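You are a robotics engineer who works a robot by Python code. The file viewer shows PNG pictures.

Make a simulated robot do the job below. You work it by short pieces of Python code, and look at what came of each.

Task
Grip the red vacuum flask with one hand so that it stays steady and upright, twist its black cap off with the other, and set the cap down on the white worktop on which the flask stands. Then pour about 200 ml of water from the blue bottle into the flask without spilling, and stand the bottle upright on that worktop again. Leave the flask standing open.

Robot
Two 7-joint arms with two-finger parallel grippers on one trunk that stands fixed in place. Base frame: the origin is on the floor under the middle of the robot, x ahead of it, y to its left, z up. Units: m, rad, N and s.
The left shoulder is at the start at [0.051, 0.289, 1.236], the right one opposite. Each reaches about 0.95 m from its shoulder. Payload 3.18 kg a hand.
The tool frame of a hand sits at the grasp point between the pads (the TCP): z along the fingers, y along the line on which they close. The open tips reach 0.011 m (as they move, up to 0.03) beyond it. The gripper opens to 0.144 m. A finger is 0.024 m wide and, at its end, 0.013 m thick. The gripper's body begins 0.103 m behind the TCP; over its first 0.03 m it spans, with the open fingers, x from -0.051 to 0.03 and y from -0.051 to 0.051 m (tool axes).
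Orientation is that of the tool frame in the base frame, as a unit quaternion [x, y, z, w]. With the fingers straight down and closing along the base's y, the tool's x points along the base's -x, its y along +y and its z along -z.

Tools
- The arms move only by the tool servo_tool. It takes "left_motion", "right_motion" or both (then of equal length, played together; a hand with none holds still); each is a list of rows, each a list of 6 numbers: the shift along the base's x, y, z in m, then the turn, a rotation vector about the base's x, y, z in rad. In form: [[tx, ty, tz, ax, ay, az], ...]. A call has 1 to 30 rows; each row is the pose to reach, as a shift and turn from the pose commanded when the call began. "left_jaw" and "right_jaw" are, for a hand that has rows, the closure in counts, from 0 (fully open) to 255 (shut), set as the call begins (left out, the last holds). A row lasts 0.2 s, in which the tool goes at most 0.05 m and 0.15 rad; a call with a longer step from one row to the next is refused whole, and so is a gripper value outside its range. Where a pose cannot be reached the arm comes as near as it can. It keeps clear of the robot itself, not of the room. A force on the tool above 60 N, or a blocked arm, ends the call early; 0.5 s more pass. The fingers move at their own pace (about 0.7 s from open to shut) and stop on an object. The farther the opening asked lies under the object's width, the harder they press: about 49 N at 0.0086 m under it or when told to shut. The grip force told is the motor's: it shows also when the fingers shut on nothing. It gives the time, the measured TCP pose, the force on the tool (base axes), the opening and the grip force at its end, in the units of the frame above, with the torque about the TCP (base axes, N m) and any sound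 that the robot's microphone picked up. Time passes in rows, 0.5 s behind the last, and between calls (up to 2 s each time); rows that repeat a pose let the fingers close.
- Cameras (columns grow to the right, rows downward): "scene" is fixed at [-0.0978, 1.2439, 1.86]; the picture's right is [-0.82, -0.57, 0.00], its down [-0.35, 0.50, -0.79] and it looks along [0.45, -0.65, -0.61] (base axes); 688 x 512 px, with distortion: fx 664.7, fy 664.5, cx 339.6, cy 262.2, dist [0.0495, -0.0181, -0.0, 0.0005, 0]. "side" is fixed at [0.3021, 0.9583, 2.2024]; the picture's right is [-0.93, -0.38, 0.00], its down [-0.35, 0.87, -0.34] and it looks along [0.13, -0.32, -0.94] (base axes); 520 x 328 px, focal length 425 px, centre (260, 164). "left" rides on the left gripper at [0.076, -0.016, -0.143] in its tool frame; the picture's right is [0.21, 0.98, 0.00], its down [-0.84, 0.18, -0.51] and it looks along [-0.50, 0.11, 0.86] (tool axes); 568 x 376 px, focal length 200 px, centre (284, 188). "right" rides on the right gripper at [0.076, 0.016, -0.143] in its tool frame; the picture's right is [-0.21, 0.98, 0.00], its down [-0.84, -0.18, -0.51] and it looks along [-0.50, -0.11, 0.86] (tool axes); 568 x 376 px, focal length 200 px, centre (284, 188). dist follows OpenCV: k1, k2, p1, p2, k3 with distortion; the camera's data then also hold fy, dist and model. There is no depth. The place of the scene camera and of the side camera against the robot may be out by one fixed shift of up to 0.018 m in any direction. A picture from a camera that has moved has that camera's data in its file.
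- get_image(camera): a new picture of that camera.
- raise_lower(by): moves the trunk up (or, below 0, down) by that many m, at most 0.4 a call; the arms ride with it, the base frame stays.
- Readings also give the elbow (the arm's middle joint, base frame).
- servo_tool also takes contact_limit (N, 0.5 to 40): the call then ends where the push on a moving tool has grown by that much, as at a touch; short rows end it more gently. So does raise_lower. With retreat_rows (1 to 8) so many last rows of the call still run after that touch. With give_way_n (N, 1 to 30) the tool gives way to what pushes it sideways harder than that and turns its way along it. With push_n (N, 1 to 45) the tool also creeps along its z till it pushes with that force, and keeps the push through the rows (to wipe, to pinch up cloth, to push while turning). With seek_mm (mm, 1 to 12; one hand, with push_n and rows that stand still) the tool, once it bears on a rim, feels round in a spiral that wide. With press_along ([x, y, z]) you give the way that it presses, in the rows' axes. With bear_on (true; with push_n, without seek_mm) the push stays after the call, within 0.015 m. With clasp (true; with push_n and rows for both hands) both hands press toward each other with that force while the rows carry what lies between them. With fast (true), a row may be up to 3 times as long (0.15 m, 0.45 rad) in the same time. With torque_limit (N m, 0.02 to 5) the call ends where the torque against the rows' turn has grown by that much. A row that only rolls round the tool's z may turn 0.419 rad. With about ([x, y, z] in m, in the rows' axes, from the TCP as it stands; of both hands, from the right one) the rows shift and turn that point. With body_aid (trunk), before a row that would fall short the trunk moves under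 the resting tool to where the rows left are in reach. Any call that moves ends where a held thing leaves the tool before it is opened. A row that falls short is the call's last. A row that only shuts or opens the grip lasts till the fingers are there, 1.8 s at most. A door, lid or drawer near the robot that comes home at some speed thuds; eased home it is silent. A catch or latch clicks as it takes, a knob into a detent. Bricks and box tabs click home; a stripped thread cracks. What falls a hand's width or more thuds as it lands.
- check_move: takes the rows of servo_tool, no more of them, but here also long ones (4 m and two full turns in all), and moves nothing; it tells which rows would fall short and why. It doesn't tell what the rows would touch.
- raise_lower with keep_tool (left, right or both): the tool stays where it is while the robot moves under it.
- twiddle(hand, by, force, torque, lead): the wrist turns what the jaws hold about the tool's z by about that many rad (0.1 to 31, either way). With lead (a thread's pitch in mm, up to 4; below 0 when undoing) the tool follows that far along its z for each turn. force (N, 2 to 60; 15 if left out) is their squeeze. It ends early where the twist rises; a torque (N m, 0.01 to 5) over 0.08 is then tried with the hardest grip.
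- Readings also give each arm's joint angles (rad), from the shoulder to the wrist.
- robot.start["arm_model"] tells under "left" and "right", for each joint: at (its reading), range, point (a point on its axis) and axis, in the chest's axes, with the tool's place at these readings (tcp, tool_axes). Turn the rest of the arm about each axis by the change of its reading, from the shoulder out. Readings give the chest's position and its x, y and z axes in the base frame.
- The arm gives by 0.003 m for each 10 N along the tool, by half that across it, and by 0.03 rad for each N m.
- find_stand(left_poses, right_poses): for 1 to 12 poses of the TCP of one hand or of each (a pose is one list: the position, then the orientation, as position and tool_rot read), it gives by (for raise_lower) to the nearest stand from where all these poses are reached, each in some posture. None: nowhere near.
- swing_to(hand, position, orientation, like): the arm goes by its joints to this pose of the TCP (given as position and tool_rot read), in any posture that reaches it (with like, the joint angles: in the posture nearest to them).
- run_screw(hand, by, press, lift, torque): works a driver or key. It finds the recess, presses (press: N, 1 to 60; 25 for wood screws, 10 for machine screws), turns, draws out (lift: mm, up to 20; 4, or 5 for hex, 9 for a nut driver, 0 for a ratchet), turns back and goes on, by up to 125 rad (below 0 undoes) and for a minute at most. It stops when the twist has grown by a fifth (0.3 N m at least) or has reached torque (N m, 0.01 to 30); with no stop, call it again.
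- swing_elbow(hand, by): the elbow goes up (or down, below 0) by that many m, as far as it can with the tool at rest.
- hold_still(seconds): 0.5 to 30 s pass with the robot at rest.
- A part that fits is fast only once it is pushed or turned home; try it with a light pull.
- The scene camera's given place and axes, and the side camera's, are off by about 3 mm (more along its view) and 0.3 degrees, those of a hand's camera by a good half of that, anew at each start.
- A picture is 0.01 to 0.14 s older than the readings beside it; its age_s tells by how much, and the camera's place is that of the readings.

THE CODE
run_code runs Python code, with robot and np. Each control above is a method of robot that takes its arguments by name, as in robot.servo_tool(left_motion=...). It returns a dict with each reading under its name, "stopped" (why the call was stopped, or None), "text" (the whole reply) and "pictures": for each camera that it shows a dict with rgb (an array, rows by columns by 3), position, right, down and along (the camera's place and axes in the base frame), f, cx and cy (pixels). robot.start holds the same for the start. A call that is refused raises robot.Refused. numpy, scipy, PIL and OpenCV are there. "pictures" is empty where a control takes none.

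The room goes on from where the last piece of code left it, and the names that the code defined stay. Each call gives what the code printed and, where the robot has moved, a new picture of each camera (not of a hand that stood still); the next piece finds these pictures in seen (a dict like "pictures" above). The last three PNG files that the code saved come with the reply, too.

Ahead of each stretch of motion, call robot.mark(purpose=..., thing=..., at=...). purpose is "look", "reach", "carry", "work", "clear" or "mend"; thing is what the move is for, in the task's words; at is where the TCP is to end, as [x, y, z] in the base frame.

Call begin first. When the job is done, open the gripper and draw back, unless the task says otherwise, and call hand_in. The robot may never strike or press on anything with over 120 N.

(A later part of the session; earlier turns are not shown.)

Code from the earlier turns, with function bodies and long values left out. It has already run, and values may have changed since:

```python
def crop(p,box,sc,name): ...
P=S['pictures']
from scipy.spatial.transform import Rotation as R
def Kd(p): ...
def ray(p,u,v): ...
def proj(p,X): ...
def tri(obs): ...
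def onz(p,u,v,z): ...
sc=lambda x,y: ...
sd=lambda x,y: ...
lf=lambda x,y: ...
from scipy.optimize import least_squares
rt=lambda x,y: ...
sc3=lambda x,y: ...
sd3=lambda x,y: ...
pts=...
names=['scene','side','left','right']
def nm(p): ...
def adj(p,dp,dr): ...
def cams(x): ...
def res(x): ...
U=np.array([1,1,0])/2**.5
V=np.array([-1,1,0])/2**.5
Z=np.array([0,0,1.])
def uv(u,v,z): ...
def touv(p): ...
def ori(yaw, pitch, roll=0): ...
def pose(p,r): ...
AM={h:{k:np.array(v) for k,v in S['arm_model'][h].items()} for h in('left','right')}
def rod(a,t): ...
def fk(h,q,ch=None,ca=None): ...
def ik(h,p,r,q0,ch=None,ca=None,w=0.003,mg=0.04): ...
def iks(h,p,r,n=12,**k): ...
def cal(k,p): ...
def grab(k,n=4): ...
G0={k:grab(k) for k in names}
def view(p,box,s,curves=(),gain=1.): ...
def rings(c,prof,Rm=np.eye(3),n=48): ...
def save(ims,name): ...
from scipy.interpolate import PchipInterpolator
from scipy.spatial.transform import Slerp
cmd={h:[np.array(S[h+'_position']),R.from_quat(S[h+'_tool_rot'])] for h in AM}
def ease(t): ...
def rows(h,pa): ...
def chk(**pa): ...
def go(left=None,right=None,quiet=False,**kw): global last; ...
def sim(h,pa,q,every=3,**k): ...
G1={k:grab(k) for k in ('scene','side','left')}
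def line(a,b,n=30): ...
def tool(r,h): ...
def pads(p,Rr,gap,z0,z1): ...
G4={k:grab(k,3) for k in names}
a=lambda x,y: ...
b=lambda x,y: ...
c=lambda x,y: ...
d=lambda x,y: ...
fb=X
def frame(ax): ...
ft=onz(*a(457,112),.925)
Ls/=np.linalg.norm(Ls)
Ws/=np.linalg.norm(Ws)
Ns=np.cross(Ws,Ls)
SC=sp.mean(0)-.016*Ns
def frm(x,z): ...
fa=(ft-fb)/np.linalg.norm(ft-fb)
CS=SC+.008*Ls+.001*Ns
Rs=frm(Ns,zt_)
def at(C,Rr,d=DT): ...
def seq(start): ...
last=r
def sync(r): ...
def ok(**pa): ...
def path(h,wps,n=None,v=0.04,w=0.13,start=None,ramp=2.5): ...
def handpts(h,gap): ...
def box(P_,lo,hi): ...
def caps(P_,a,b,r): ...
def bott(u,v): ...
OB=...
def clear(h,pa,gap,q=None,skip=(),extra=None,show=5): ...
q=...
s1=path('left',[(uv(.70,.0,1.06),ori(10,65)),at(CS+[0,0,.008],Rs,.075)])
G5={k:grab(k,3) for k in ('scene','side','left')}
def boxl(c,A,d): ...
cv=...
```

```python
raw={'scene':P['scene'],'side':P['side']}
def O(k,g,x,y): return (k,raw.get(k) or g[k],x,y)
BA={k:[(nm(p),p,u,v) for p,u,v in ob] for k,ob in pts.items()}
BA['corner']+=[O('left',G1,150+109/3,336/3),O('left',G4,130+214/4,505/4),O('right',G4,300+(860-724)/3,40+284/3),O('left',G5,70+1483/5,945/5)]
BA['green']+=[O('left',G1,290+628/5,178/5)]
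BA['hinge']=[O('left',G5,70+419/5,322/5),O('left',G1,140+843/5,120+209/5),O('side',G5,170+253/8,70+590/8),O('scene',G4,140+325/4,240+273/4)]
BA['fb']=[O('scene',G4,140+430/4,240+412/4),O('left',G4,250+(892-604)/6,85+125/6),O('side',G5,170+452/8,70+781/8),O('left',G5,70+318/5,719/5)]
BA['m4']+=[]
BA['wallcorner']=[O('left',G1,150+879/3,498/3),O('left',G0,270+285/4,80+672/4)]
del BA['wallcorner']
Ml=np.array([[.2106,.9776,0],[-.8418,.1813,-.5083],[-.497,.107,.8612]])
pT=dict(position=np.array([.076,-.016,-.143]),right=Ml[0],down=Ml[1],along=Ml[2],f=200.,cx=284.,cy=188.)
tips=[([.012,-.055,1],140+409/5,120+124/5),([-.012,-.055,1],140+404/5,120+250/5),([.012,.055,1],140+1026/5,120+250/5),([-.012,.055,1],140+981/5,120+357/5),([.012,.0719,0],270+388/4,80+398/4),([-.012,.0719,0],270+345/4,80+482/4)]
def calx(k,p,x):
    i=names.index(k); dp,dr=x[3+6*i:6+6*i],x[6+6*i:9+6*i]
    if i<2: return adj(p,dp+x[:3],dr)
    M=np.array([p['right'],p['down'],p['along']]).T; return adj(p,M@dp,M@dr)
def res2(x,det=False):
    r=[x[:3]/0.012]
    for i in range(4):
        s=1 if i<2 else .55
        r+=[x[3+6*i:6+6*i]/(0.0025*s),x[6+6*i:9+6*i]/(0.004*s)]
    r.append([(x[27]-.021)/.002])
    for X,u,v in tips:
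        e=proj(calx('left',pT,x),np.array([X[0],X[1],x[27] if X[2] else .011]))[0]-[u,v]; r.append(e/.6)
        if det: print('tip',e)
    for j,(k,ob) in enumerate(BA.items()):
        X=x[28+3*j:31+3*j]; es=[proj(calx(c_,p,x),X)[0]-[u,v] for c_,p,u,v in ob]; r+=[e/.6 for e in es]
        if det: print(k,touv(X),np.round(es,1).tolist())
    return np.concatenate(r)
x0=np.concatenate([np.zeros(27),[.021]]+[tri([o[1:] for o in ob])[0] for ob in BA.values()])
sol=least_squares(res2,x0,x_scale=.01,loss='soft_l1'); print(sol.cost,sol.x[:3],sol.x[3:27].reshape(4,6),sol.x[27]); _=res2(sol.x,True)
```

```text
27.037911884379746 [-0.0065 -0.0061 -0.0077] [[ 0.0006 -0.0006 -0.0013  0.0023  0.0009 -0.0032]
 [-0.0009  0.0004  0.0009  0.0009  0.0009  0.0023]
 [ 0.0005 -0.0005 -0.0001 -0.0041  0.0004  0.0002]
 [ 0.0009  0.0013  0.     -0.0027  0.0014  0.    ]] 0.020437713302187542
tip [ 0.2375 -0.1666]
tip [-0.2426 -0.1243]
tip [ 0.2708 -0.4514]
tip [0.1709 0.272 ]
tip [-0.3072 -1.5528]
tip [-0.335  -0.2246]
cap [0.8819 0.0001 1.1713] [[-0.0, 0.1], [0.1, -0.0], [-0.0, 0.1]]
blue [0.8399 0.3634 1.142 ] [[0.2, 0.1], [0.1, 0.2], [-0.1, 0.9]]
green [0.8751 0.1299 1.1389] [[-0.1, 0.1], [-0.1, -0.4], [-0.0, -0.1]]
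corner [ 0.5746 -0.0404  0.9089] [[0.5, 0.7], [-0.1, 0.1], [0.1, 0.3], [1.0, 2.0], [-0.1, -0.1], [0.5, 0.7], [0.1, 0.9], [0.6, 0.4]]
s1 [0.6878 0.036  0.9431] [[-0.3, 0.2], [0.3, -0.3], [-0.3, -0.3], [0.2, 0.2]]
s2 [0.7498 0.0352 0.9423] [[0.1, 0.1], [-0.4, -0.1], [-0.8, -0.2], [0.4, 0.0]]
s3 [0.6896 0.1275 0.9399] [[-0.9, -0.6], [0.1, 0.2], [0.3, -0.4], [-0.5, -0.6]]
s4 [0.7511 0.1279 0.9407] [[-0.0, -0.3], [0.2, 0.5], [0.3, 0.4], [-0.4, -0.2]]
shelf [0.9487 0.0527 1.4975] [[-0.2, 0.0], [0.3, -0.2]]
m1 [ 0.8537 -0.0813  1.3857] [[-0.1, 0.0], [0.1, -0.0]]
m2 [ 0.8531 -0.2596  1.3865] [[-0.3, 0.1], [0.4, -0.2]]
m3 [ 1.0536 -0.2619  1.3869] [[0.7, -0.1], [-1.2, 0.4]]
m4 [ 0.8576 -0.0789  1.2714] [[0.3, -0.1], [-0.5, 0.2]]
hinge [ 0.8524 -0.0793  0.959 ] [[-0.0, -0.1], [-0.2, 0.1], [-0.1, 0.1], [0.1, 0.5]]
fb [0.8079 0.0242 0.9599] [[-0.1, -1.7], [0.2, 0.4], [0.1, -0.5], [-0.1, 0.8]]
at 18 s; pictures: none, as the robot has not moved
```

```python
xc2=sol.x[:27].copy(); ZT=.910
def cal(k,p): return calx(k,p,xc2)
def recal(g): return {k:dict(cal(k,raw.get(k) or p),rgb=p['rgb']) for k,p in g.items()}
H0,H4,H5=recal(G0),recal(G4),recal(G5)
# sponge: straight top edges in the close view, plus corners in the others
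def segd(p,A,B,uvp):
    a_,b_=proj(p,np.array([A,B])); t=(b_-a_)/np.linalg.norm(b_-a_); w=np.array(uvp)-a_; return t[0]*w[1]-t[1]*w[0]
l5=lambda x,y:(70+x/5,y/5); l4=lambda x,y:(130+x/4,y/4); s5=lambda x,y:(170+x/8,70+y/8)
E=[(H5['left'],(1,-1,1),(-1,-1,1),[l5(1010,553),l5(1170,586)]),(H5['left'],(1,1,1),(-1,1,1),[l5(950,822),l5(1150,858)]),(H5['left'],(1,1,-1),(-1,1,-1),[l5(930,905),l5(1130,941)]),
(H5['left'],(1,1,1),(1,-1,1),[l5(947,600),l5(903,760)]),(H5['left'],(-1,1,1),(-1,-1,1),[l5(1207,640),l5(1210,820)]),
(H4['left'],(-1,1,1),(-1,-1,1),[l4(343,505),l4(378,622)]),(H4['left'],(1,-1,1),(-1,-1,1),[l4(405,643),l4(485,638)]),(H4['left'],(1,1,-1),(-1,1,-1),[l4(370,452),l4(455,445)]),(H4['left'],(1,1,-1),(1,-1,-1),[l4(478,470),l4(502,590)]),
(H5['side'],(1,-1,1),(-1,-1,1),[s5(570,457),s5(650,412)]),(H5['side'],(-1,1,1),(-1,-1,1),[s5(700,432),s5(775,535)]),(H5['side'],(1,1,1),(1,-1,1),[s5(565,512),s5(640,617)])]
A0=np.array([Ws,Ls,Ns])
def f(x):
    A=R.from_rotvec(x[3:6]).apply(A0); return [segd(p,x[:3]+(np.array(a_)*x[6:9]/2)@A,x[:3]+(np.array(b_)*x[6:9]/2)@A,w) for p,a_,b_,ws in E for w in ws]+[(x[8]-.031)/.001]
s_=least_squares(f,np.r_[SC,0,0,0,.063,.092,.031],x_scale=.01); print(np.round(s_.fun,1),touv(s_.x[:3]),s_.x[3:])
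SC=s_.x[:3]; Ws,Ls,Ns=R.from_rotvec(s_.x[3:6]).apply(A0); SD=s_.x[6:9]; print(touv(np.array([Ws,Ls,Ns])))
# flask: silhouette rays touch the cylinder
sil=[(H5['left'],l5(300,449)),(H5['left'],l5(740,158)),(H5['left'],l5(620,757)),(H5['left'],l5(930,425)),(H4['left'],l4(582,485)),(H4['left'],l4(556,640)),(H4['left'],l4(737,500)),(H4['left'],l4(697,660)),(H5['side'],s5(265,440)),(H5['side'],s5(345,740)),(H5['side'],s5(440,390)),(H5['side'],s5(522,690)),(H4['scene'],(140+378/4,240+200/4)),(H4['scene'],(140+520/4,240+200/4)),(H4['scene'],(140+358/4,240+340/4)),(H4['scene'],(140+513/4,240+340/4))]
def cyld(p,w,c,ax):
    o,r_=ray(p,*w); n=np.cross(r_,ax); return abs((o-c)@n)/np.linalg.norm(n)
def f(x):
    c=uv(x[0],.0245,x[1]); t=uv(x[2],-.235,x[3]); return [(cyld(p,w,c,t-c)-x[4])*p['f']/np.linalg.norm(p['position']-c) for p,w in sil]
s_=least_squares(f,[.808,.957,.775,.93,.0375],x_scale=.01); print(np.round(s_.fun,1),s_.x)
fb=uv(s_.x[0],.0245,s_.x[1]); ft=uv(s_.x[2],-.235,s_.x[3]); fa=(ft-fb)/np.linalg.norm(ft-fb)
cv=boxl(SC,[Ws,Ls,Ns],SD)+rings(fb,[(.036,0),(s_.x[4],.1),(s_.x[4],.195),(.033,.261)],frame(fa))+[line(uv(.573,-.04,ZT),uv(1.0,-.04,ZT),50)]
save([view(H5['left'],(70,0,390,210),5,cv,1.3)],'a.png')
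```

```text
[ 0.4  0.4  0.5  0.4 -0.9 -0.7 -0.3 -0.4 -0.8  0.1 -0.2  0.3  0.  -0.3  0.5  0.3  0.4  0.4 -0.3 -0.4  1.   0.8  0.5  0.5 -0.8] [ 0.6894 -0.0496  0.9259] [-0.0222  0.0096 -0.0031  0.0636  0.0922  0.0302]
[[ 0.9873  0.1582  0.013 ]
 [-0.1583  0.9757  0.1512]
 [ 0.0112 -0.1514  0.9884]]
[-0.4  0.1 -0.6  0.2 -0.  -0.4 -0.3  1.2  0.2 -0.5 -0.1 -0.1 -0.3  0.5  0.1  0.8] [0.8097 0.9528 0.7753 0.9368 0.0368]
at 18 s; pictures: a.png
```

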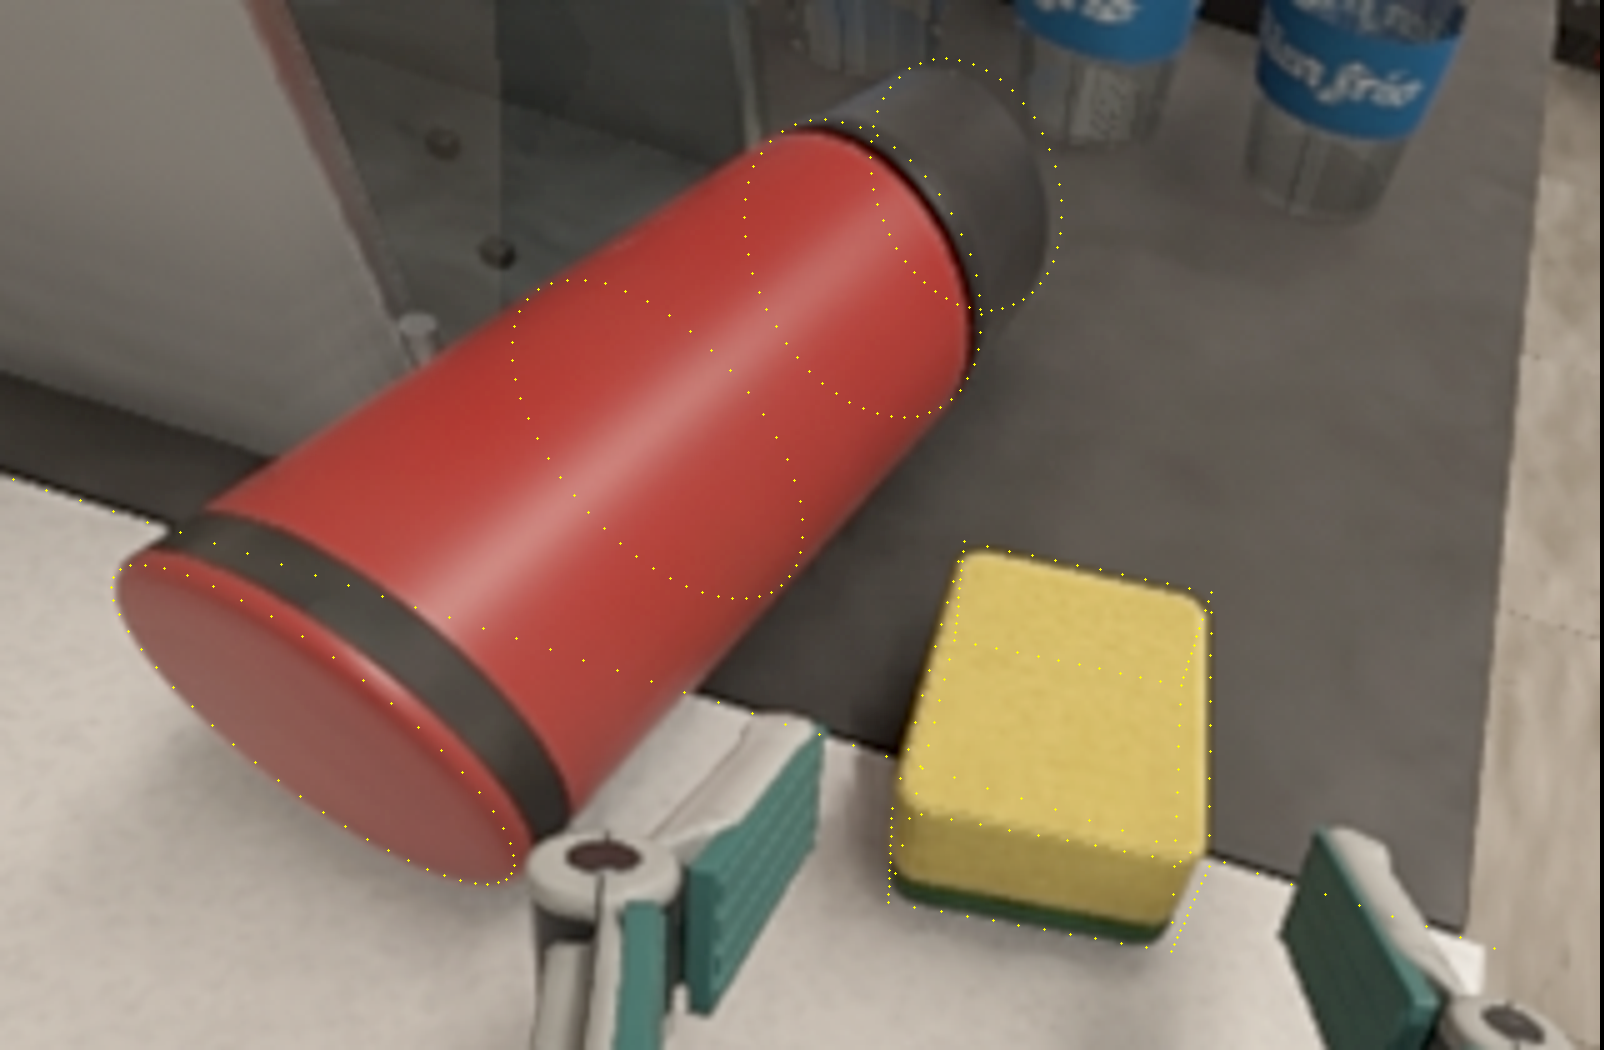

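```python
OB['white']=lambda Q:box(Q,[.572,-.04,0],[1.2,1.5,.910]); OB['dark']=lambda Q:box(Q,[.572,-2,0],[1.2,-.045,.902]); OB['machine']=lambda Q:box(Q,[.849,-.26,0],[1.06,-.076,1.386])
CS=SC+.008*Ls+.002*Ns
e=np.radians(23); zt_=-Ls*np.cos(e)-Ns*np.sin(e); Rs=frm(Ns,zt_)
pa=path('left',[at(CS,Rs)],n=5); clear('left',pa,.09,show=0)
def brief(r,h='left'): print(r['stopped'],'t',r['t'],h,touv(r[h+'_position']),'F',r[h+'_wrist_force'],'T',r[h+'_wrist_torque'],'gap',r[h+'_finger_gap'],r[h+'_grip_force'],'q',r[h+'_joint angles'],[l for l in r['text'].split('\n') if 'mean' in l or 'sound' in l or 'heard' in l])
r=go(left=pa,quiet=True); brief(r)
if not r['stopped']:
    r=go(left=[pa[-1]],left_jaw=154,quiet=True); brief(r)
```

```text
rows 5 ikerr 0.0000 jointmargin 0.38 {'white': (0.006, 4, 0), 'dark': (0.013, 4, 23), 'flask': (0.016, 4, 6)}
None t 19.2 left [ 0.6862 -0.0269  0.9374] F [0.0, 0.4, 0.4] T [0.01, 0.01, 0.01] gap 0.0898 0.1 q [1.304, 1.813, -1.536, 2.082, -0.923, 0.447, -1.114] []
None t 19.7 left [ 0.6861 -0.0268  0.9376] F [-0.2, 0.6, -0.1] T [-0.01, 0.01, 0.01] gap 0.0577 4.3 q [1.304, 1.813, -1.536, 2.082, -0.923, 0.447, -1.114] ['left_mean force: [0.17, -0.04, 0.12]', 'right_mean force: [-0.42, 0.17, -0.07]']
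at 20 s; pictures: scene, left, side
```

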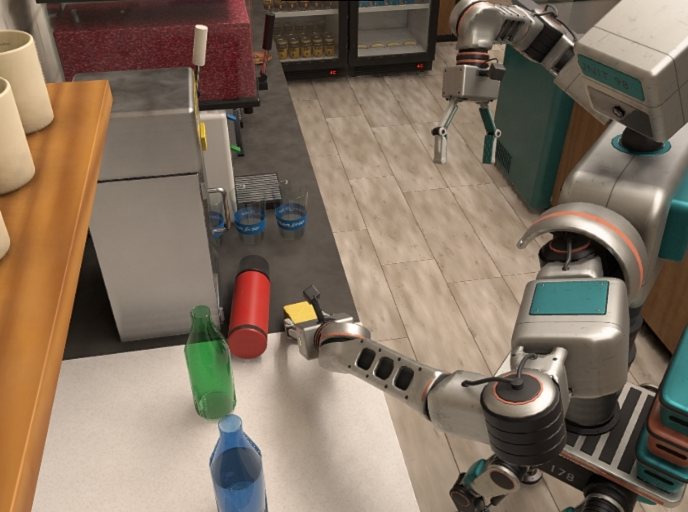

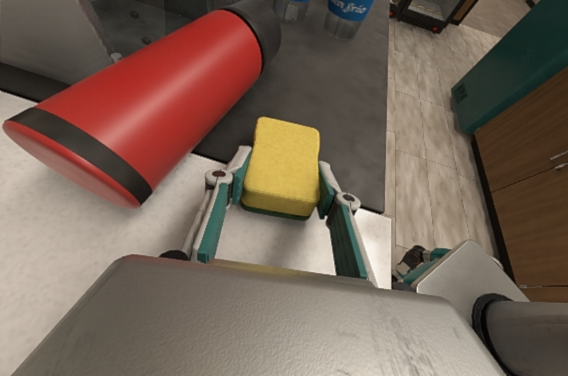

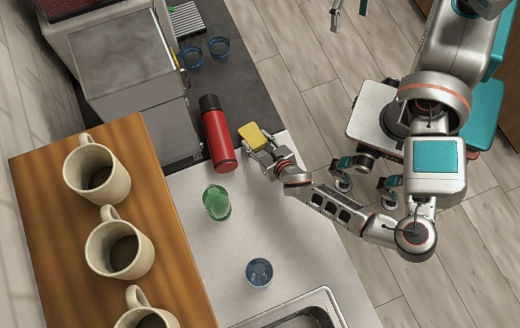

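```python
C1=uv(.705,.105,.965)
pa=path('left',[at(CS+uv(0,.004,.022),Rs),at(CS+uv(0,.04,.05),ori(-39,55)),at(C1+[0,0,.018],ori(-45,109)),at(C1,ori(-45,112))],n=18); clear('left',pa,.057,show=4)
robot.mark(purpose='mend',thing='sponge',at=list(map(float,pa[-1][0])))
if ok(left=pa):
    r=go(left=pa,left_jaw=160,quiet=True); brief(r)
```

```text
0 [ 1.3   1.82 -1.51  2.09 -0.94  0.46 -1.09] [0.01 0.65 1.18]
   4 [ 1.19  1.81 -1.12  2.06 -1.41  0.99 -0.79] [0.02 0.65 1.19]
   8 [ 1.15  1.65 -0.86  1.97 -1.86  1.68 -0.87] [0.07 0.65 1.17]
   12 [ 1.3   1.46 -0.91  1.88 -2.47  2.43 -1.28] [0.13 0.65 1.15]
   16 [ 1.9   1.33 -1.67  1.81 -2.82  2.78 -1.56] [0.18 0.63 1.18]
   17 [ 1.88  1.32 -1.67  1.81 -2.82  2.77 -1.54] [0.19 0.63 1.18]
  rows 18 ikerr 0.0001 jointmargin 0.04 {'white': (0.01, 0, 0), 'dark': (0.017, 0, 23), 'flask': (0.03, 0, 6)}
None t 24.0 left [0.7061 0.0969 0.981 ] F [0.1, -0.3, 2.1] T [0.05, 0.06, 0.0] gap 0.0549 5.6 q [1.883, 1.316, -1.667, 1.81, -2.831, 2.786, -1.546] []
at 24 s; pictures: scene, left, side
```

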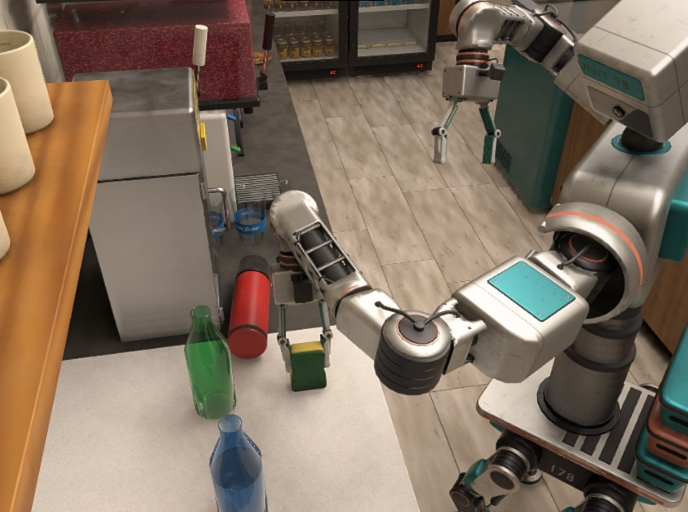

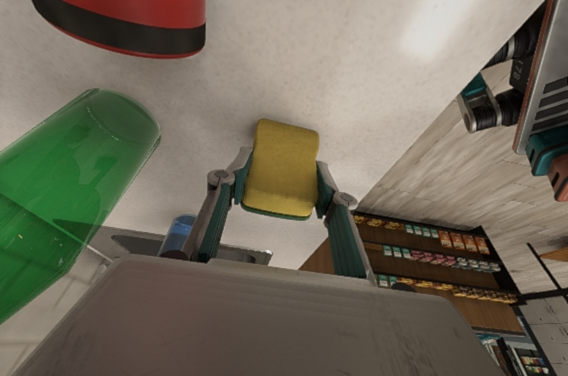

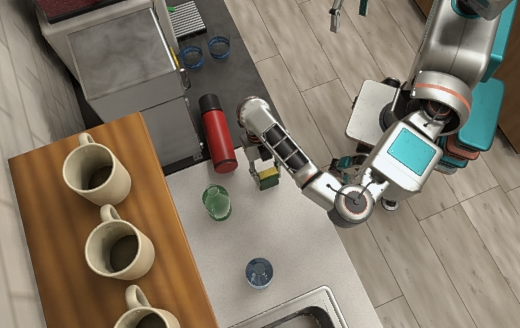

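```python
C2=C1+uv(0,.002,-.007)
pa=[tuple(cmd['left'])]*2+path('left',[at(C2,ori(-45,24))]); clear('left',pa,.085,show=4)
robot.mark(purpose='mend',thing='sponge',at=list(map(float,pa[-1][0])))
if ok(left=pa):
    r=go(left=pa[:1],left_jaw=102,quiet=True); brief(r)
    r=go(left=pa[2:],quiet=True); brief(r)
g=grab('left',2); g2=grab('scene',2)
cv=boxl(uv(.705,.107,.956),[U,V,Z],[.0636,.030,.092])
save([view(g,(170,60,400,280),4,cv,1.3),view(g2,(260,300,370,410),6,cv)],'a.png')
```

```text
0 [ 1.88  1.32 -1.67  1.81 -2.82  2.77 -1.54] [0.19 0.63 1.18]
   4 [ 1.77  1.45 -1.49  1.86 -2.51  2.45 -1.33] [0.14 0.65 1.17]
   8 [ 1.82  1.75 -1.55  1.9  -1.91  1.8  -1.19] [0.03 0.65 1.15]
   12 [ 2.01  1.98 -1.81  1.83 -1.43  1.43 -1.42] [-0.04  0.63  1.11]
   16 [ 2.2   2.1  -2.04  1.73 -1.13  1.37 -1.71] [-0.06  0.62  1.06]
  rows 17 ikerr 0.0000 jointmargin 0.04 {'white': (0.033, 11, 0), 'blue': (0.043, 16, 55)}
None t 24.5 left [0.7048 0.0984 0.9807] F [-0.2, 0.6, -0.9] T [-0.01, 0.02, 0.02] gap 0.0869 0.1 q [1.881, 1.316, -1.665, 1.81, -2.831, 2.784, -1.545] ['left_mean force: [0.12, 0.04, 0.95]', 'right_mean force: [-0.04, -0.24, 0.1]']
None t 27.9 left [0.7062 0.1228 0.9652] F [0.4, -0.4, -0.1] T [-0.04, 0.0, -0.02] gap 0.0869 0.0 q [2.059, 2.065, -1.984, 1.73, -1.016, 1.311, -1.754] []
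at 28 s; pictures: scene, left, side, a.png
```

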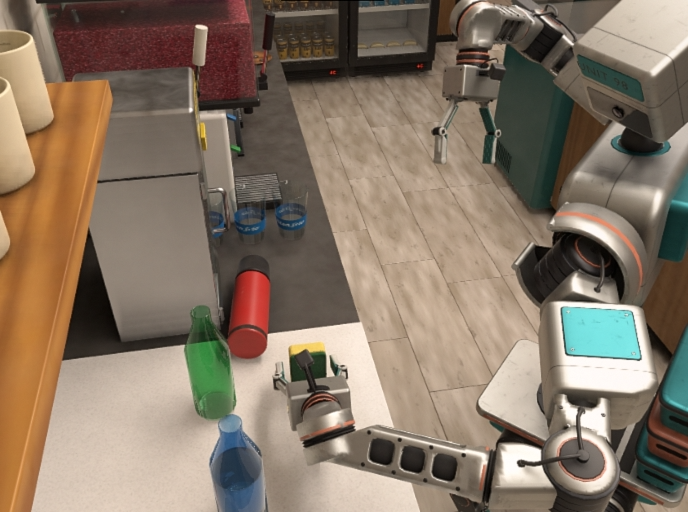

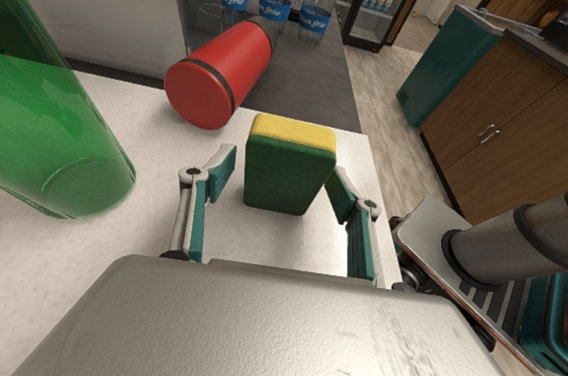

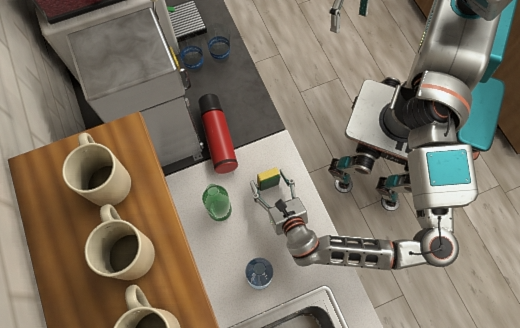

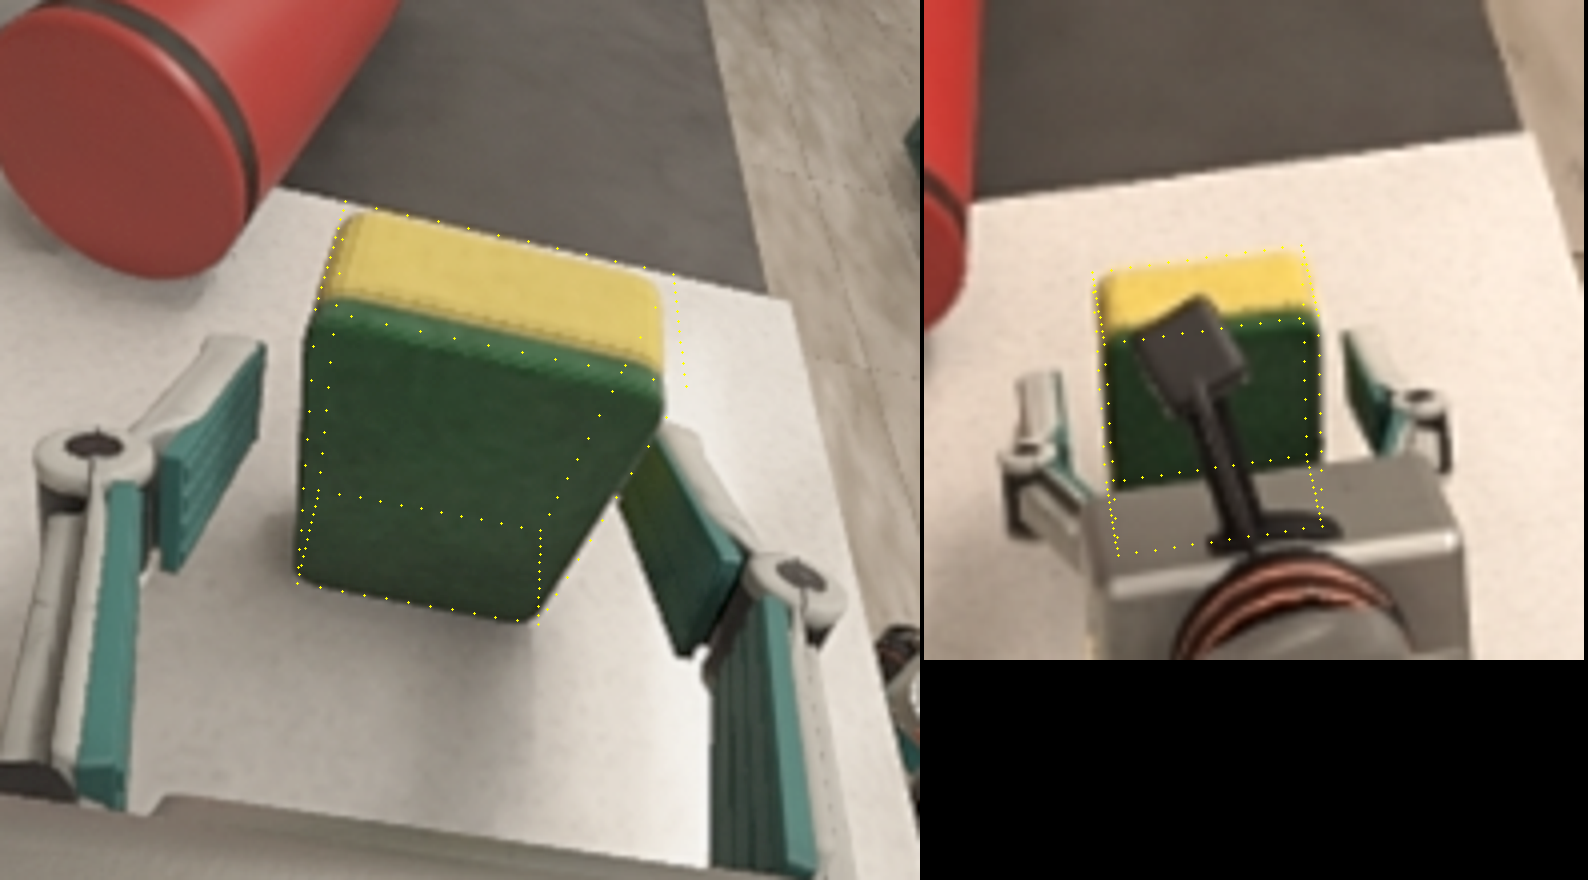

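```python
C3=uv(.719,.081,.927)
pa=path('left',[at(C2+uv(.002,-.003,.006),ori(-45,40)),at(uv(.715,.088,.953),ori(-45,88)),at(C3,ori(-45.5,112))],n=16); clear('left',pa,.08,show=4)
robot.mark(purpose='mend',thing='sponge',at=list(map(float,pa[-1][0])))
if ok(left=pa):
    r=go(left=[tuple(cmd['left'])],left_jaw=160,quiet=True); brief(r)
    r=go(left=pa,quiet=True); brief(r)
    r=go(left=[tuple(cmd['left'])],left_jaw=102,quiet=True); brief(r)
```

```text
0 [ 2.05  2.06 -1.97  1.74 -1.03  1.31 -1.73] [-0.06  0.62  1.09]
   4 [ 1.86  1.93 -1.67  1.84 -1.46  1.43 -1.36] [-0.03  0.64  1.13]
   8 [ 1.76  1.69 -1.49  1.88 -1.96  1.84 -1.16] [0.06 0.65 1.16]
   12 [ 1.8   1.39 -1.59  1.81 -2.46  2.35 -1.26] [0.16 0.64 1.17]
   15 [ 1.84  1.25 -1.74  1.74 -2.62  2.51 -1.32] [0.21 0.62 1.18]
  rows 16 ikerr 0.0000 jointmargin 0.24 {'white': (0.005, 15, 5), 'blue': (0.043, 0, 55), 'flask': (0.014, 15, 8)}
None t 28.7 left [0.7063 0.1226 0.9653] F [-0.3, -0.4, 0.3] T [-0.01, -0.04, -0.01] gap 0.0546 4.8 q [2.059, 2.065, -1.986, 1.73, -1.014, 1.311, -1.754] ['left_mean force: [-0.04, 0.2, 0.36]', 'right_mean force: [0.21, 0.02, -0.02]']
None t 32.3 left [0.7198 0.0737 0.9427] F [0.7, -0.6, 0.3] T [0.01, -0.01, -0.03] gap 0.0546 4.7 q [1.827, 1.25, -1.716, 1.738, -2.642, 2.527, -1.333] []
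None t 33.1 left [0.7198 0.0738 0.9428] F [0.5, -0.2, 0.0] T [-0.01, 0.0, 0.01] gap 0.0868 0.1 q [1.827, 1.25, -1.716, 1.738, -2.642, 2.527, -1.332] ['left_mean force: [0.37, -0.33, 0.18]', 'right_mean force: [0.13, 0.24, 0.25]']
at 33 s; pictures: scene, left, side
```

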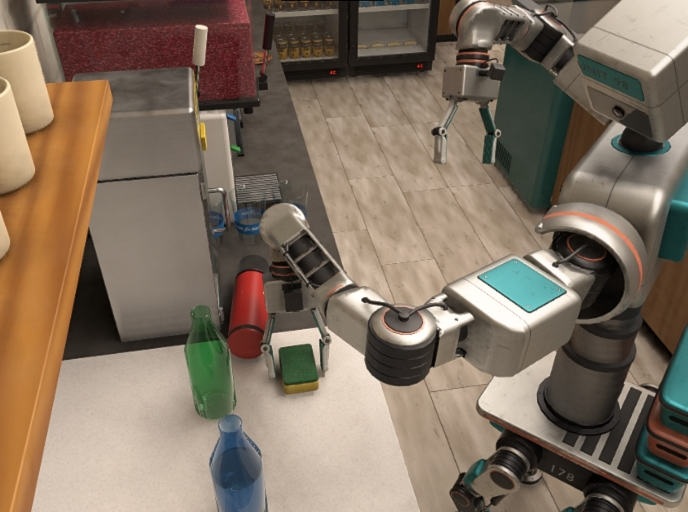

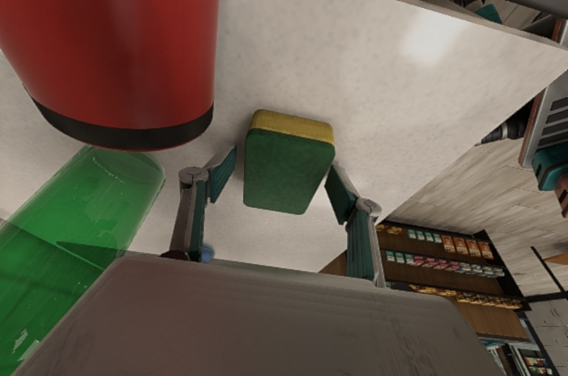

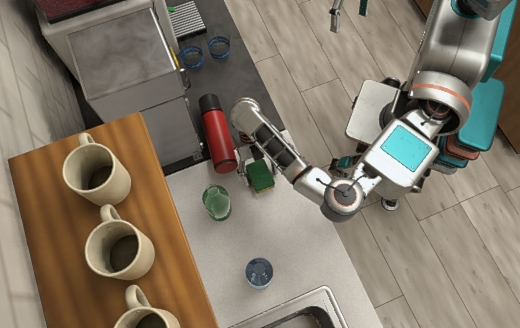

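```python
side=np.cross(Z,fa); side/=np.linalg.norm(side); upf=np.cross(fa,side)
be=np.radians(16); zf=-upf*np.cos(be)+side*np.sin(be); Rf=frm(fa,zf); SG=.064; GF=fb+SG*fa; DF=.008
OB['flask']=lambda Q:caps(Q,touv(fb+.02*fa),touv(ft-.02*fa),.037)
pa=path('left',[(uv(.722,.06,1.01),ori(-46,108)),(uv(.75,.015,1.035),ori(-49,102)),at(GF,Rf,.075)],n=11); q=clear('left',pa,.092,show=4)
pb=path('left',[at(GF,Rf,DF)],start=pa[-1],n=6); clear('left',pb,.092,q)
robot.mark(purpose='mend',thing='red vacuum flask',at=list(map(float,pb[-1][0])))
if ok(left=pa+pb):
    r=go(left=pa,left_jaw=91,quiet=True); brief(r)
G6={k:grab(k,2) for k in ('scene','side','left')}
hp=pb[-1][0]+Rf.apply(handpts('left',.092))
cv=rings(fb,[(.036,0),(.0368,SG),(.0368,.192),(.033,.259)],frame(fa))+[hp]
save([view(G6['left'],(120,0,440,290),4,cv,1.4)],'a.png')
```

```text
0 [ 1.84  1.25 -1.72  1.74 -2.64  2.54 -1.35] [0.21 0.62 1.18]
   4 [ 2.01  1.18 -1.71  1.62 -2.62  2.62 -1.5 ] [0.23 0.61 1.21]
   8 [ 1.82  1.15 -1.47  1.65 -2.55  2.28 -1.29] [0.24 0.61 1.19]
   10 [ 1.77  1.16 -1.43  1.69 -2.55  2.19 -1.22] [0.24 0.61 1.18]
  rows 11 ikerr 0.0000 jointmargin 0.20 {'white': (0.014, 0, 6), 'machine': (0.017, 10, 8), 'flask': (0.016, 0, 8)}
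   0 [ 1.76  1.16 -1.42  1.69 -2.55  2.18 -1.21] [0.24 0.61 1.18]
   5 [ 1.62  1.17 -1.4   1.66 -2.52  2.   -1.13] [0.24 0.61 1.15]
  rows 6 ikerr 0.0000 jointmargin 0.31 {'white': (0.007, 5, 28), 'dark': (0.015, 5, 28), 'machine': (0.011, 3, 8), 'flask': (0.009, 3, 5)}
None t 35.7 left [ 0.7806 -0.04    1.019 ] F [-0.1, 0.7, -0.2] T [0.05, 0.0, 0.01] gap 0.093 0.2 q [2.039, 1.159, -1.768, 1.691, -2.361, 2.025, -1.098] []
at 36 s; pictures: scene, left, side, a.png
```

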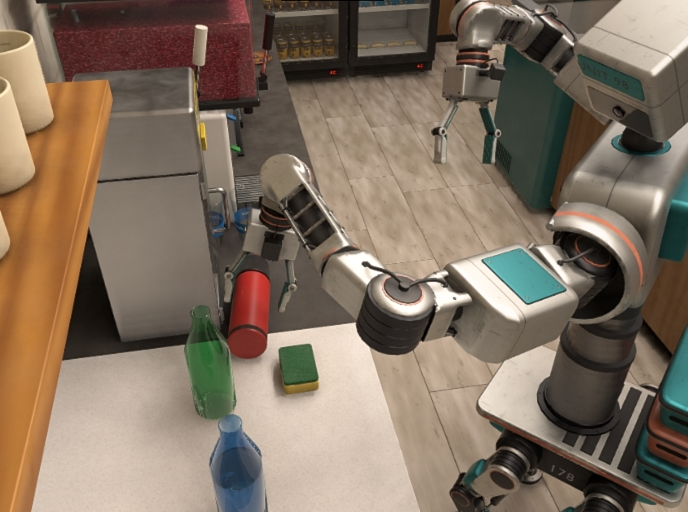

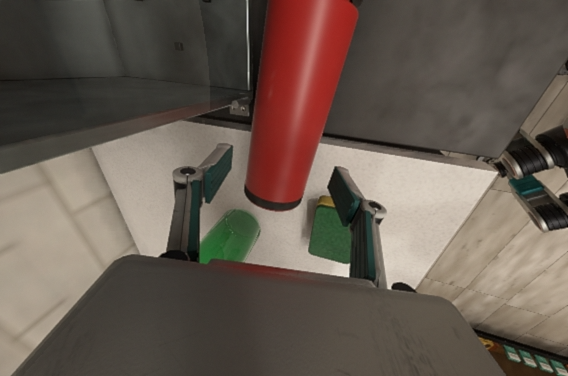

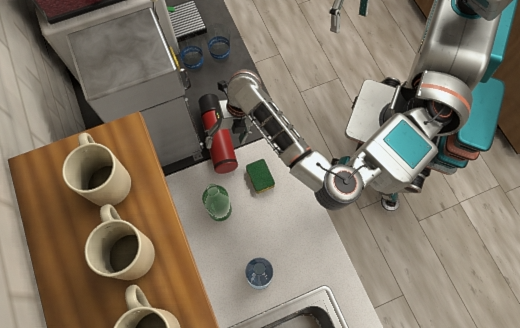

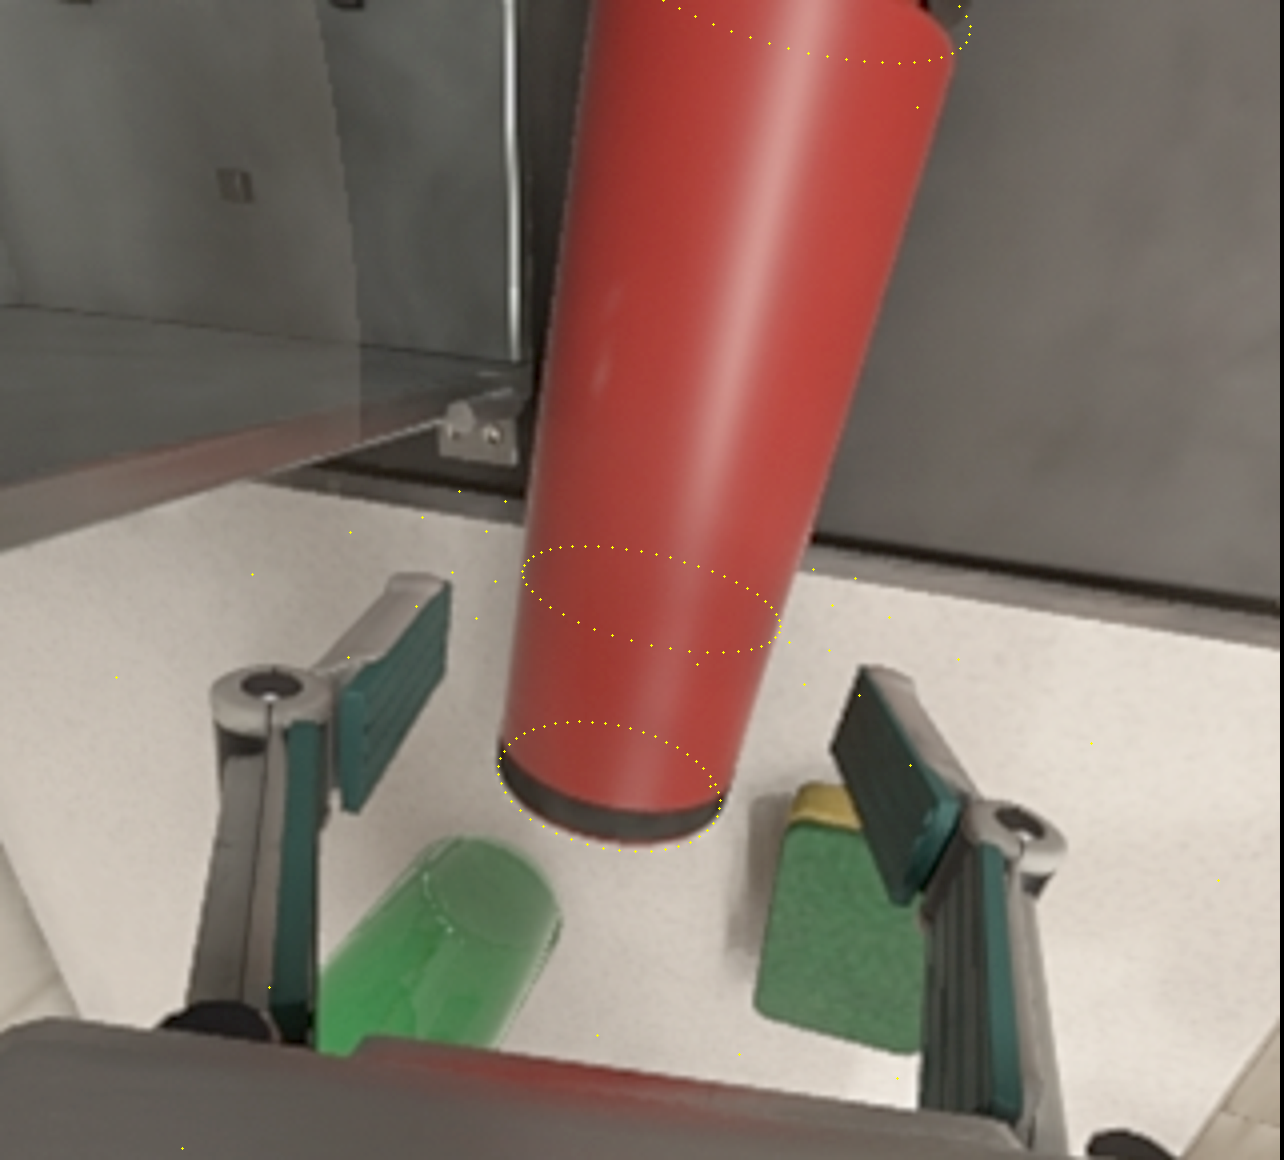

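```python
r=go(left=pb,quiet=True); brief(r)
if not r['stopped'] and np.linalg.norm(r['left_wrist_force'])<4:
    r=go(left=[tuple(cmd['left'])],left_jaw=255,quiet=True); brief(r)
    ga=grab('left',1)
    r=go(left=path('left',[(cmd['left'][0]+uv(-.012,0,.02),Rf)],n=5),quiet=True); brief(r)
    gb=grab('left',1)
    pl,Rl=tool(r,'left'); Mt=Rl.as_matrix()[:,[1,2,0]]
    cv=rings(pl+Rl.apply([-SG,0,DF]),[(.036,0),(.0368,SG),(.0368,.12),(.0368,.19)],Mt)
    save([view(ga,(150,0,430,290),3,(),1.3),view(gb,(150,0,430,290),3,cv,1.3)],'a.png')
```

```text
None t 37.5 left [ 0.7998 -0.0401  0.9561] F [0.6, -0.1, -0.2] T [0.04, 0.01, 0.02] gap 0.093 0.1 q [1.894, 1.171, -1.758, 1.662, -2.346, 1.854, -1.023] []
None t 38.8 left [ 0.7999 -0.0402  0.9557] F [1.2, 0.3, -0.1] T [-0.03, 0.0, 0.06] gap 0.073 47.9 q [1.892, 1.171, -1.758, 1.662, -2.346, 1.852, -1.025] ['left_mean force: [0.03, 0.0, 0.03]', 'right_mean force: [0.01, 0.13, 0.21]']
None t 40.3 left [ 0.79   -0.0404  0.9755] F [0.0, -0.2, -3.4] T [0.15, 0.12, 0.03] gap 0.073 47.9 q [1.936, 1.18, -1.752, 1.698, -2.354, 1.911, -1.038] []
at 40 s; pictures: scene, left, side, a.png
```

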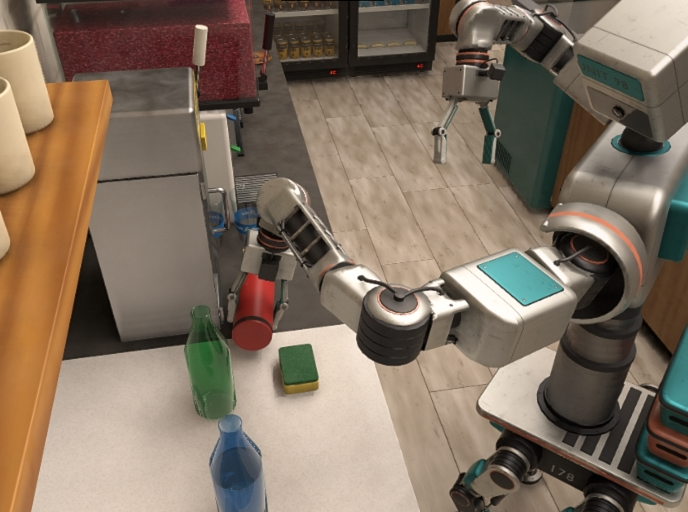

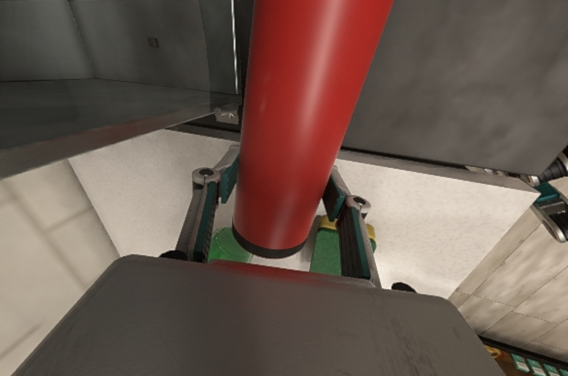

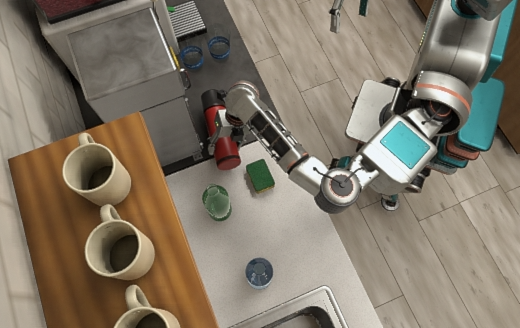

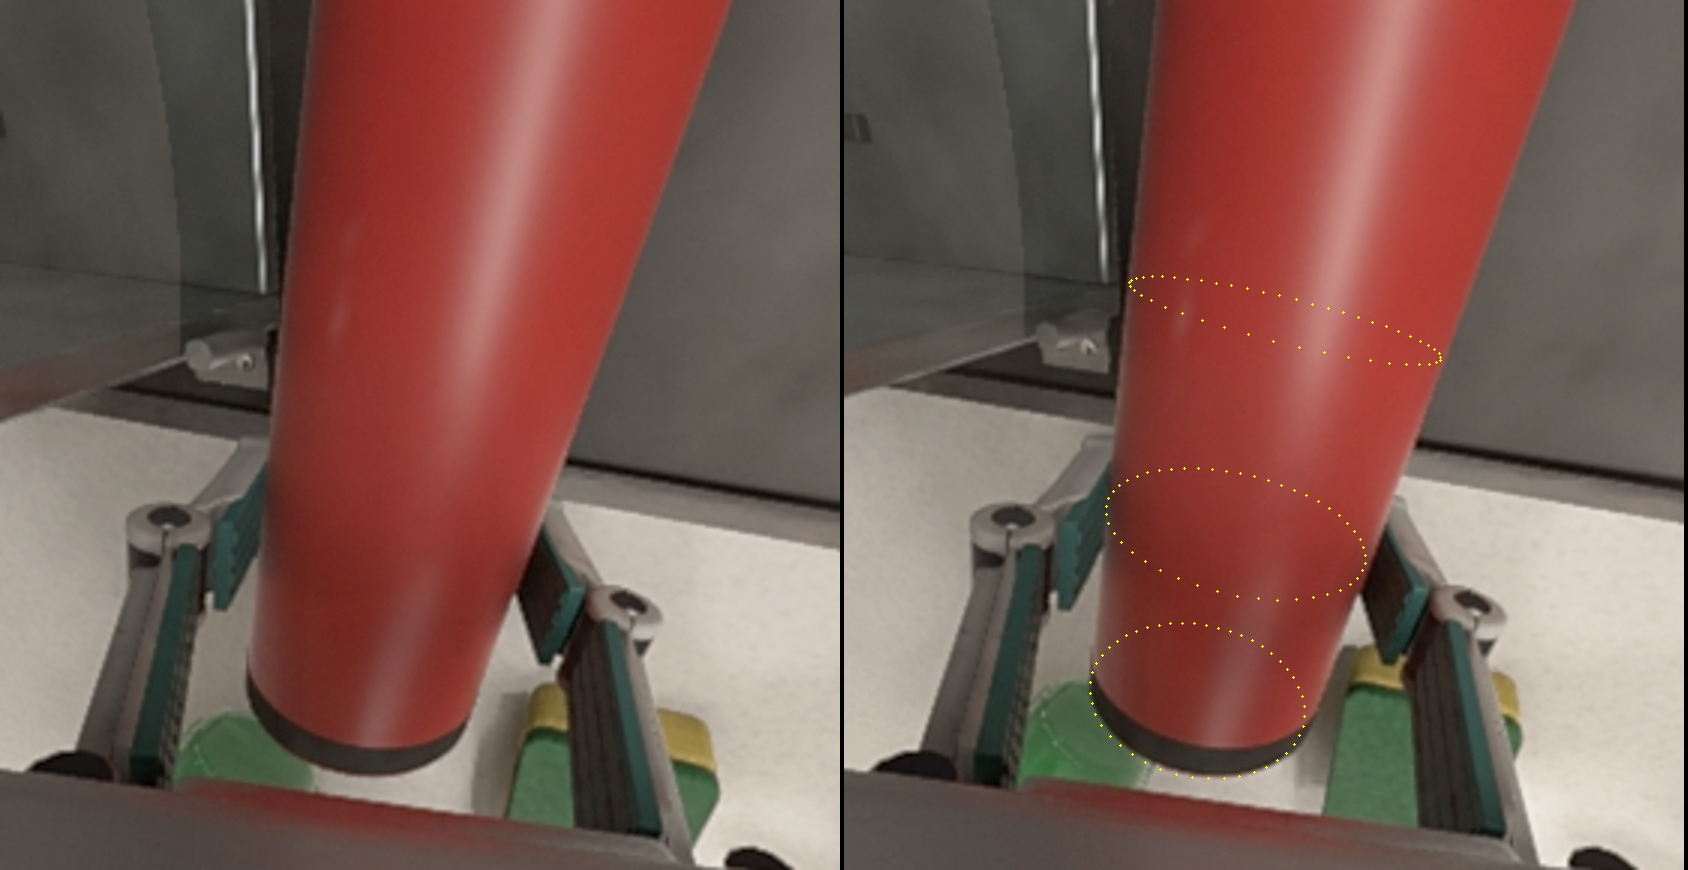

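```python
OB.pop('flask'); OB['sponge']=lambda Q:box(Q,[.688,.035,0],[.751,.128,.941])
FC=np.array([.432,.436,ZT]); print(touv(FC))
ex=np.vstack(rings([-SG,0,DF],[(.037,0),(.037,.13),(.037,.19),(.035,.26)],np.eye(3)[:,[1,2,0]],12))
for yw in (-20,-30):
    Ru=ori(yw,0)
    pu=path('left',[at(uv(.745,-.04,1.02),frm(fa+.35*Z,Rf.apply([0,0,1])+.35*fa),DF),at(uv(.635,-.005,1.02),ori(yw,8),DF),at(FC+[0,0,SG+.008],Ru,DF)],n=22)
    clear('left',pu,.073,extra=ex,show=4); print(ok(left=pu))
for yaw,pit,z in((82,0,1.05),(82,4,1.05),(86,0,1.05),(86,4,1.05),(78,0,1.05),(90,0,1.05)):
    Rr=ori(yaw,pit); pr=path('right',[at(np.r_[FC[:2],z+.005],Rr,.11),at(np.r_[FC[:2],z],Rr,.005)])
    print(yaw,pit,z); clear('right',pr,.122,show=30); print(ok(right=pr))
```

```text
[0.6138 0.0028 0.91  ]
   0 [ 1.94  1.19 -1.74  1.71 -2.34  1.91 -1.03] [0.23 0.61 1.19]
   4 [ 1.95  1.39 -1.6   1.87 -2.12  1.74 -0.93] [0.16 0.64 1.18]
   8 [ 1.92  1.65 -1.61  2.09 -1.91  1.32 -0.67] [0.07 0.65 1.15]
   12 [ 1.96  1.9  -1.76  2.27 -1.78  0.87 -0.49] [-0.02  0.64  1.12]
   16 [ 2.06  2.15 -2.01  2.39 -1.66  0.46 -0.45] [-0.09  0.61  1.07]
   20 [ 2.31  2.53 -2.38  2.4  -1.18  0.39 -1.19] [-0.15  0.52  0.96]
   21 [ 2.29  2.53 -2.41  2.39 -1.05  0.37 -1.34] [-0.15  0.52  0.97]
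  rows 22 ikerr 0.0001 jointmargin 0.04 {'white': (0.008, 21, 48), 'dark': (0.019, 21, 50), 'machine': (0.022, 0, 6), 'handle': (0.036, 2, 90), 'sponge': (0.02, 1, 49)}
True
   0 [ 1.94  1.19 -1.74  1.71 -2.34  1.91 -1.03] [0.23 0.61 1.19]
   4 [ 1.95  1.38 -1.6   1.87 -2.12  1.75 -0.93] [0.16 0.64 1.18]
   8 [ 1.92  1.63 -1.6   2.05 -1.86  1.34 -0.75] [0.08 0.65 1.16]
   12 [ 1.97  1.88 -1.76  2.18 -1.59  0.91 -0.72] [-0.01  0.64  1.12]
   16 [ 2.14  2.13 -2.04  2.27 -1.28  0.63 -0.93] [-0.08  0.61  1.06]
   20 [ 2.41  2.51 -2.35  2.27 -1.09  0.71 -1.4 ] [-0.12  0.52  0.95]
   21 [ 2.41  2.53 -2.37  2.26 -1.07  0.72 -1.46] [-0.12  0.52  0.94]
  rows 22 ikerr 0.0000 jointmargin 0.04 {'white': (0.008, 21, 48), 'dark': (0.02, 21, 51), 'machine': (0.021, 0, 6), 'handle': (0.036, 2, 90), 'sponge': (0.02, 1, 49)}
True
82 0 1.05
   0 [ 2.07  0.13 -1.28  1.59 -1.44  1.74 -1.66] [ 0.4  -0.31  1.31]
   17 [ 0.96 -0.36 -1.19  1.36 -2.49  0.42 -0.13] [ 0.33 -0.13  0.95]
  rows 18 ikerr 0.0000 jointmargin 0.04 {}
True
82 4 1.05
   0 [ 2.07  0.13 -1.28  1.59 -1.44  1.74 -1.65] [ 0.4  -0.31  1.31]
   16 [ 1.01 -0.36 -1.2   1.37 -2.54  0.52 -0.07] [ 0.34 -0.13  0.96]
  rows 17 ikerr 0.0000 jointmargin 0.04 {}
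True
86 0 1.05
   0 [ 2.07  0.13 -1.28  1.59 -1.44  1.74 -1.66] [ 0.4  -0.31  1.31]
   16 [ 1.01 -0.35 -1.2   1.31 -2.17  0.4  -0.38] [ 0.34 -0.14  0.96]
  rows 17 ikerr 0.0000 jointmargin 0.05 {}
True
86 4 1.05
   0 [ 2.07  0.13 -1.28  1.59 -1.44  1.74 -1.66] [ 0.4  -0.3   1.31]
   16 [ 1.07 -0.35 -1.22  1.33 -2.26  0.47 -0.26] [ 0.35 -0.14  0.98]
  rows 17 ikerr 0.0000 jointmargin 0.05 {}
True
78 0 1.05
   0 [ 2.07  0.13 -1.28  1.6  -1.44  1.73 -1.65] [ 0.4  -0.31  1.31]
   17 [ 0.96 -0.36 -1.23  1.4  -2.8   0.45  0.18] [ 0.33 -0.13  0.95]
  rows 18 ikerr 0.0001 jointmargin 0.04 {}
True
90 0 1.05
   0 [ 2.07  0.13 -1.28  1.59 -1.44  1.74 -1.66] [ 0.4  -0.3   1.31]
   16 [ 1.05 -0.35 -1.21  1.26 -1.83  0.4  -0.67] [ 0.35 -0.14  0.97]
  rows 17 ikerr 0.0000 jointmargin 0.06 {}
CHECK: right hand would fall short: row 17 (row 17: the arm would meet the robot's body; short by 0.008 m and 0.0 rad; the last pose is in reach with the trunk moved by -0.1 m; with body_aid the robot looks for a place from which the rows are in reach)
False
at 40 s; pictures: scene, side
```

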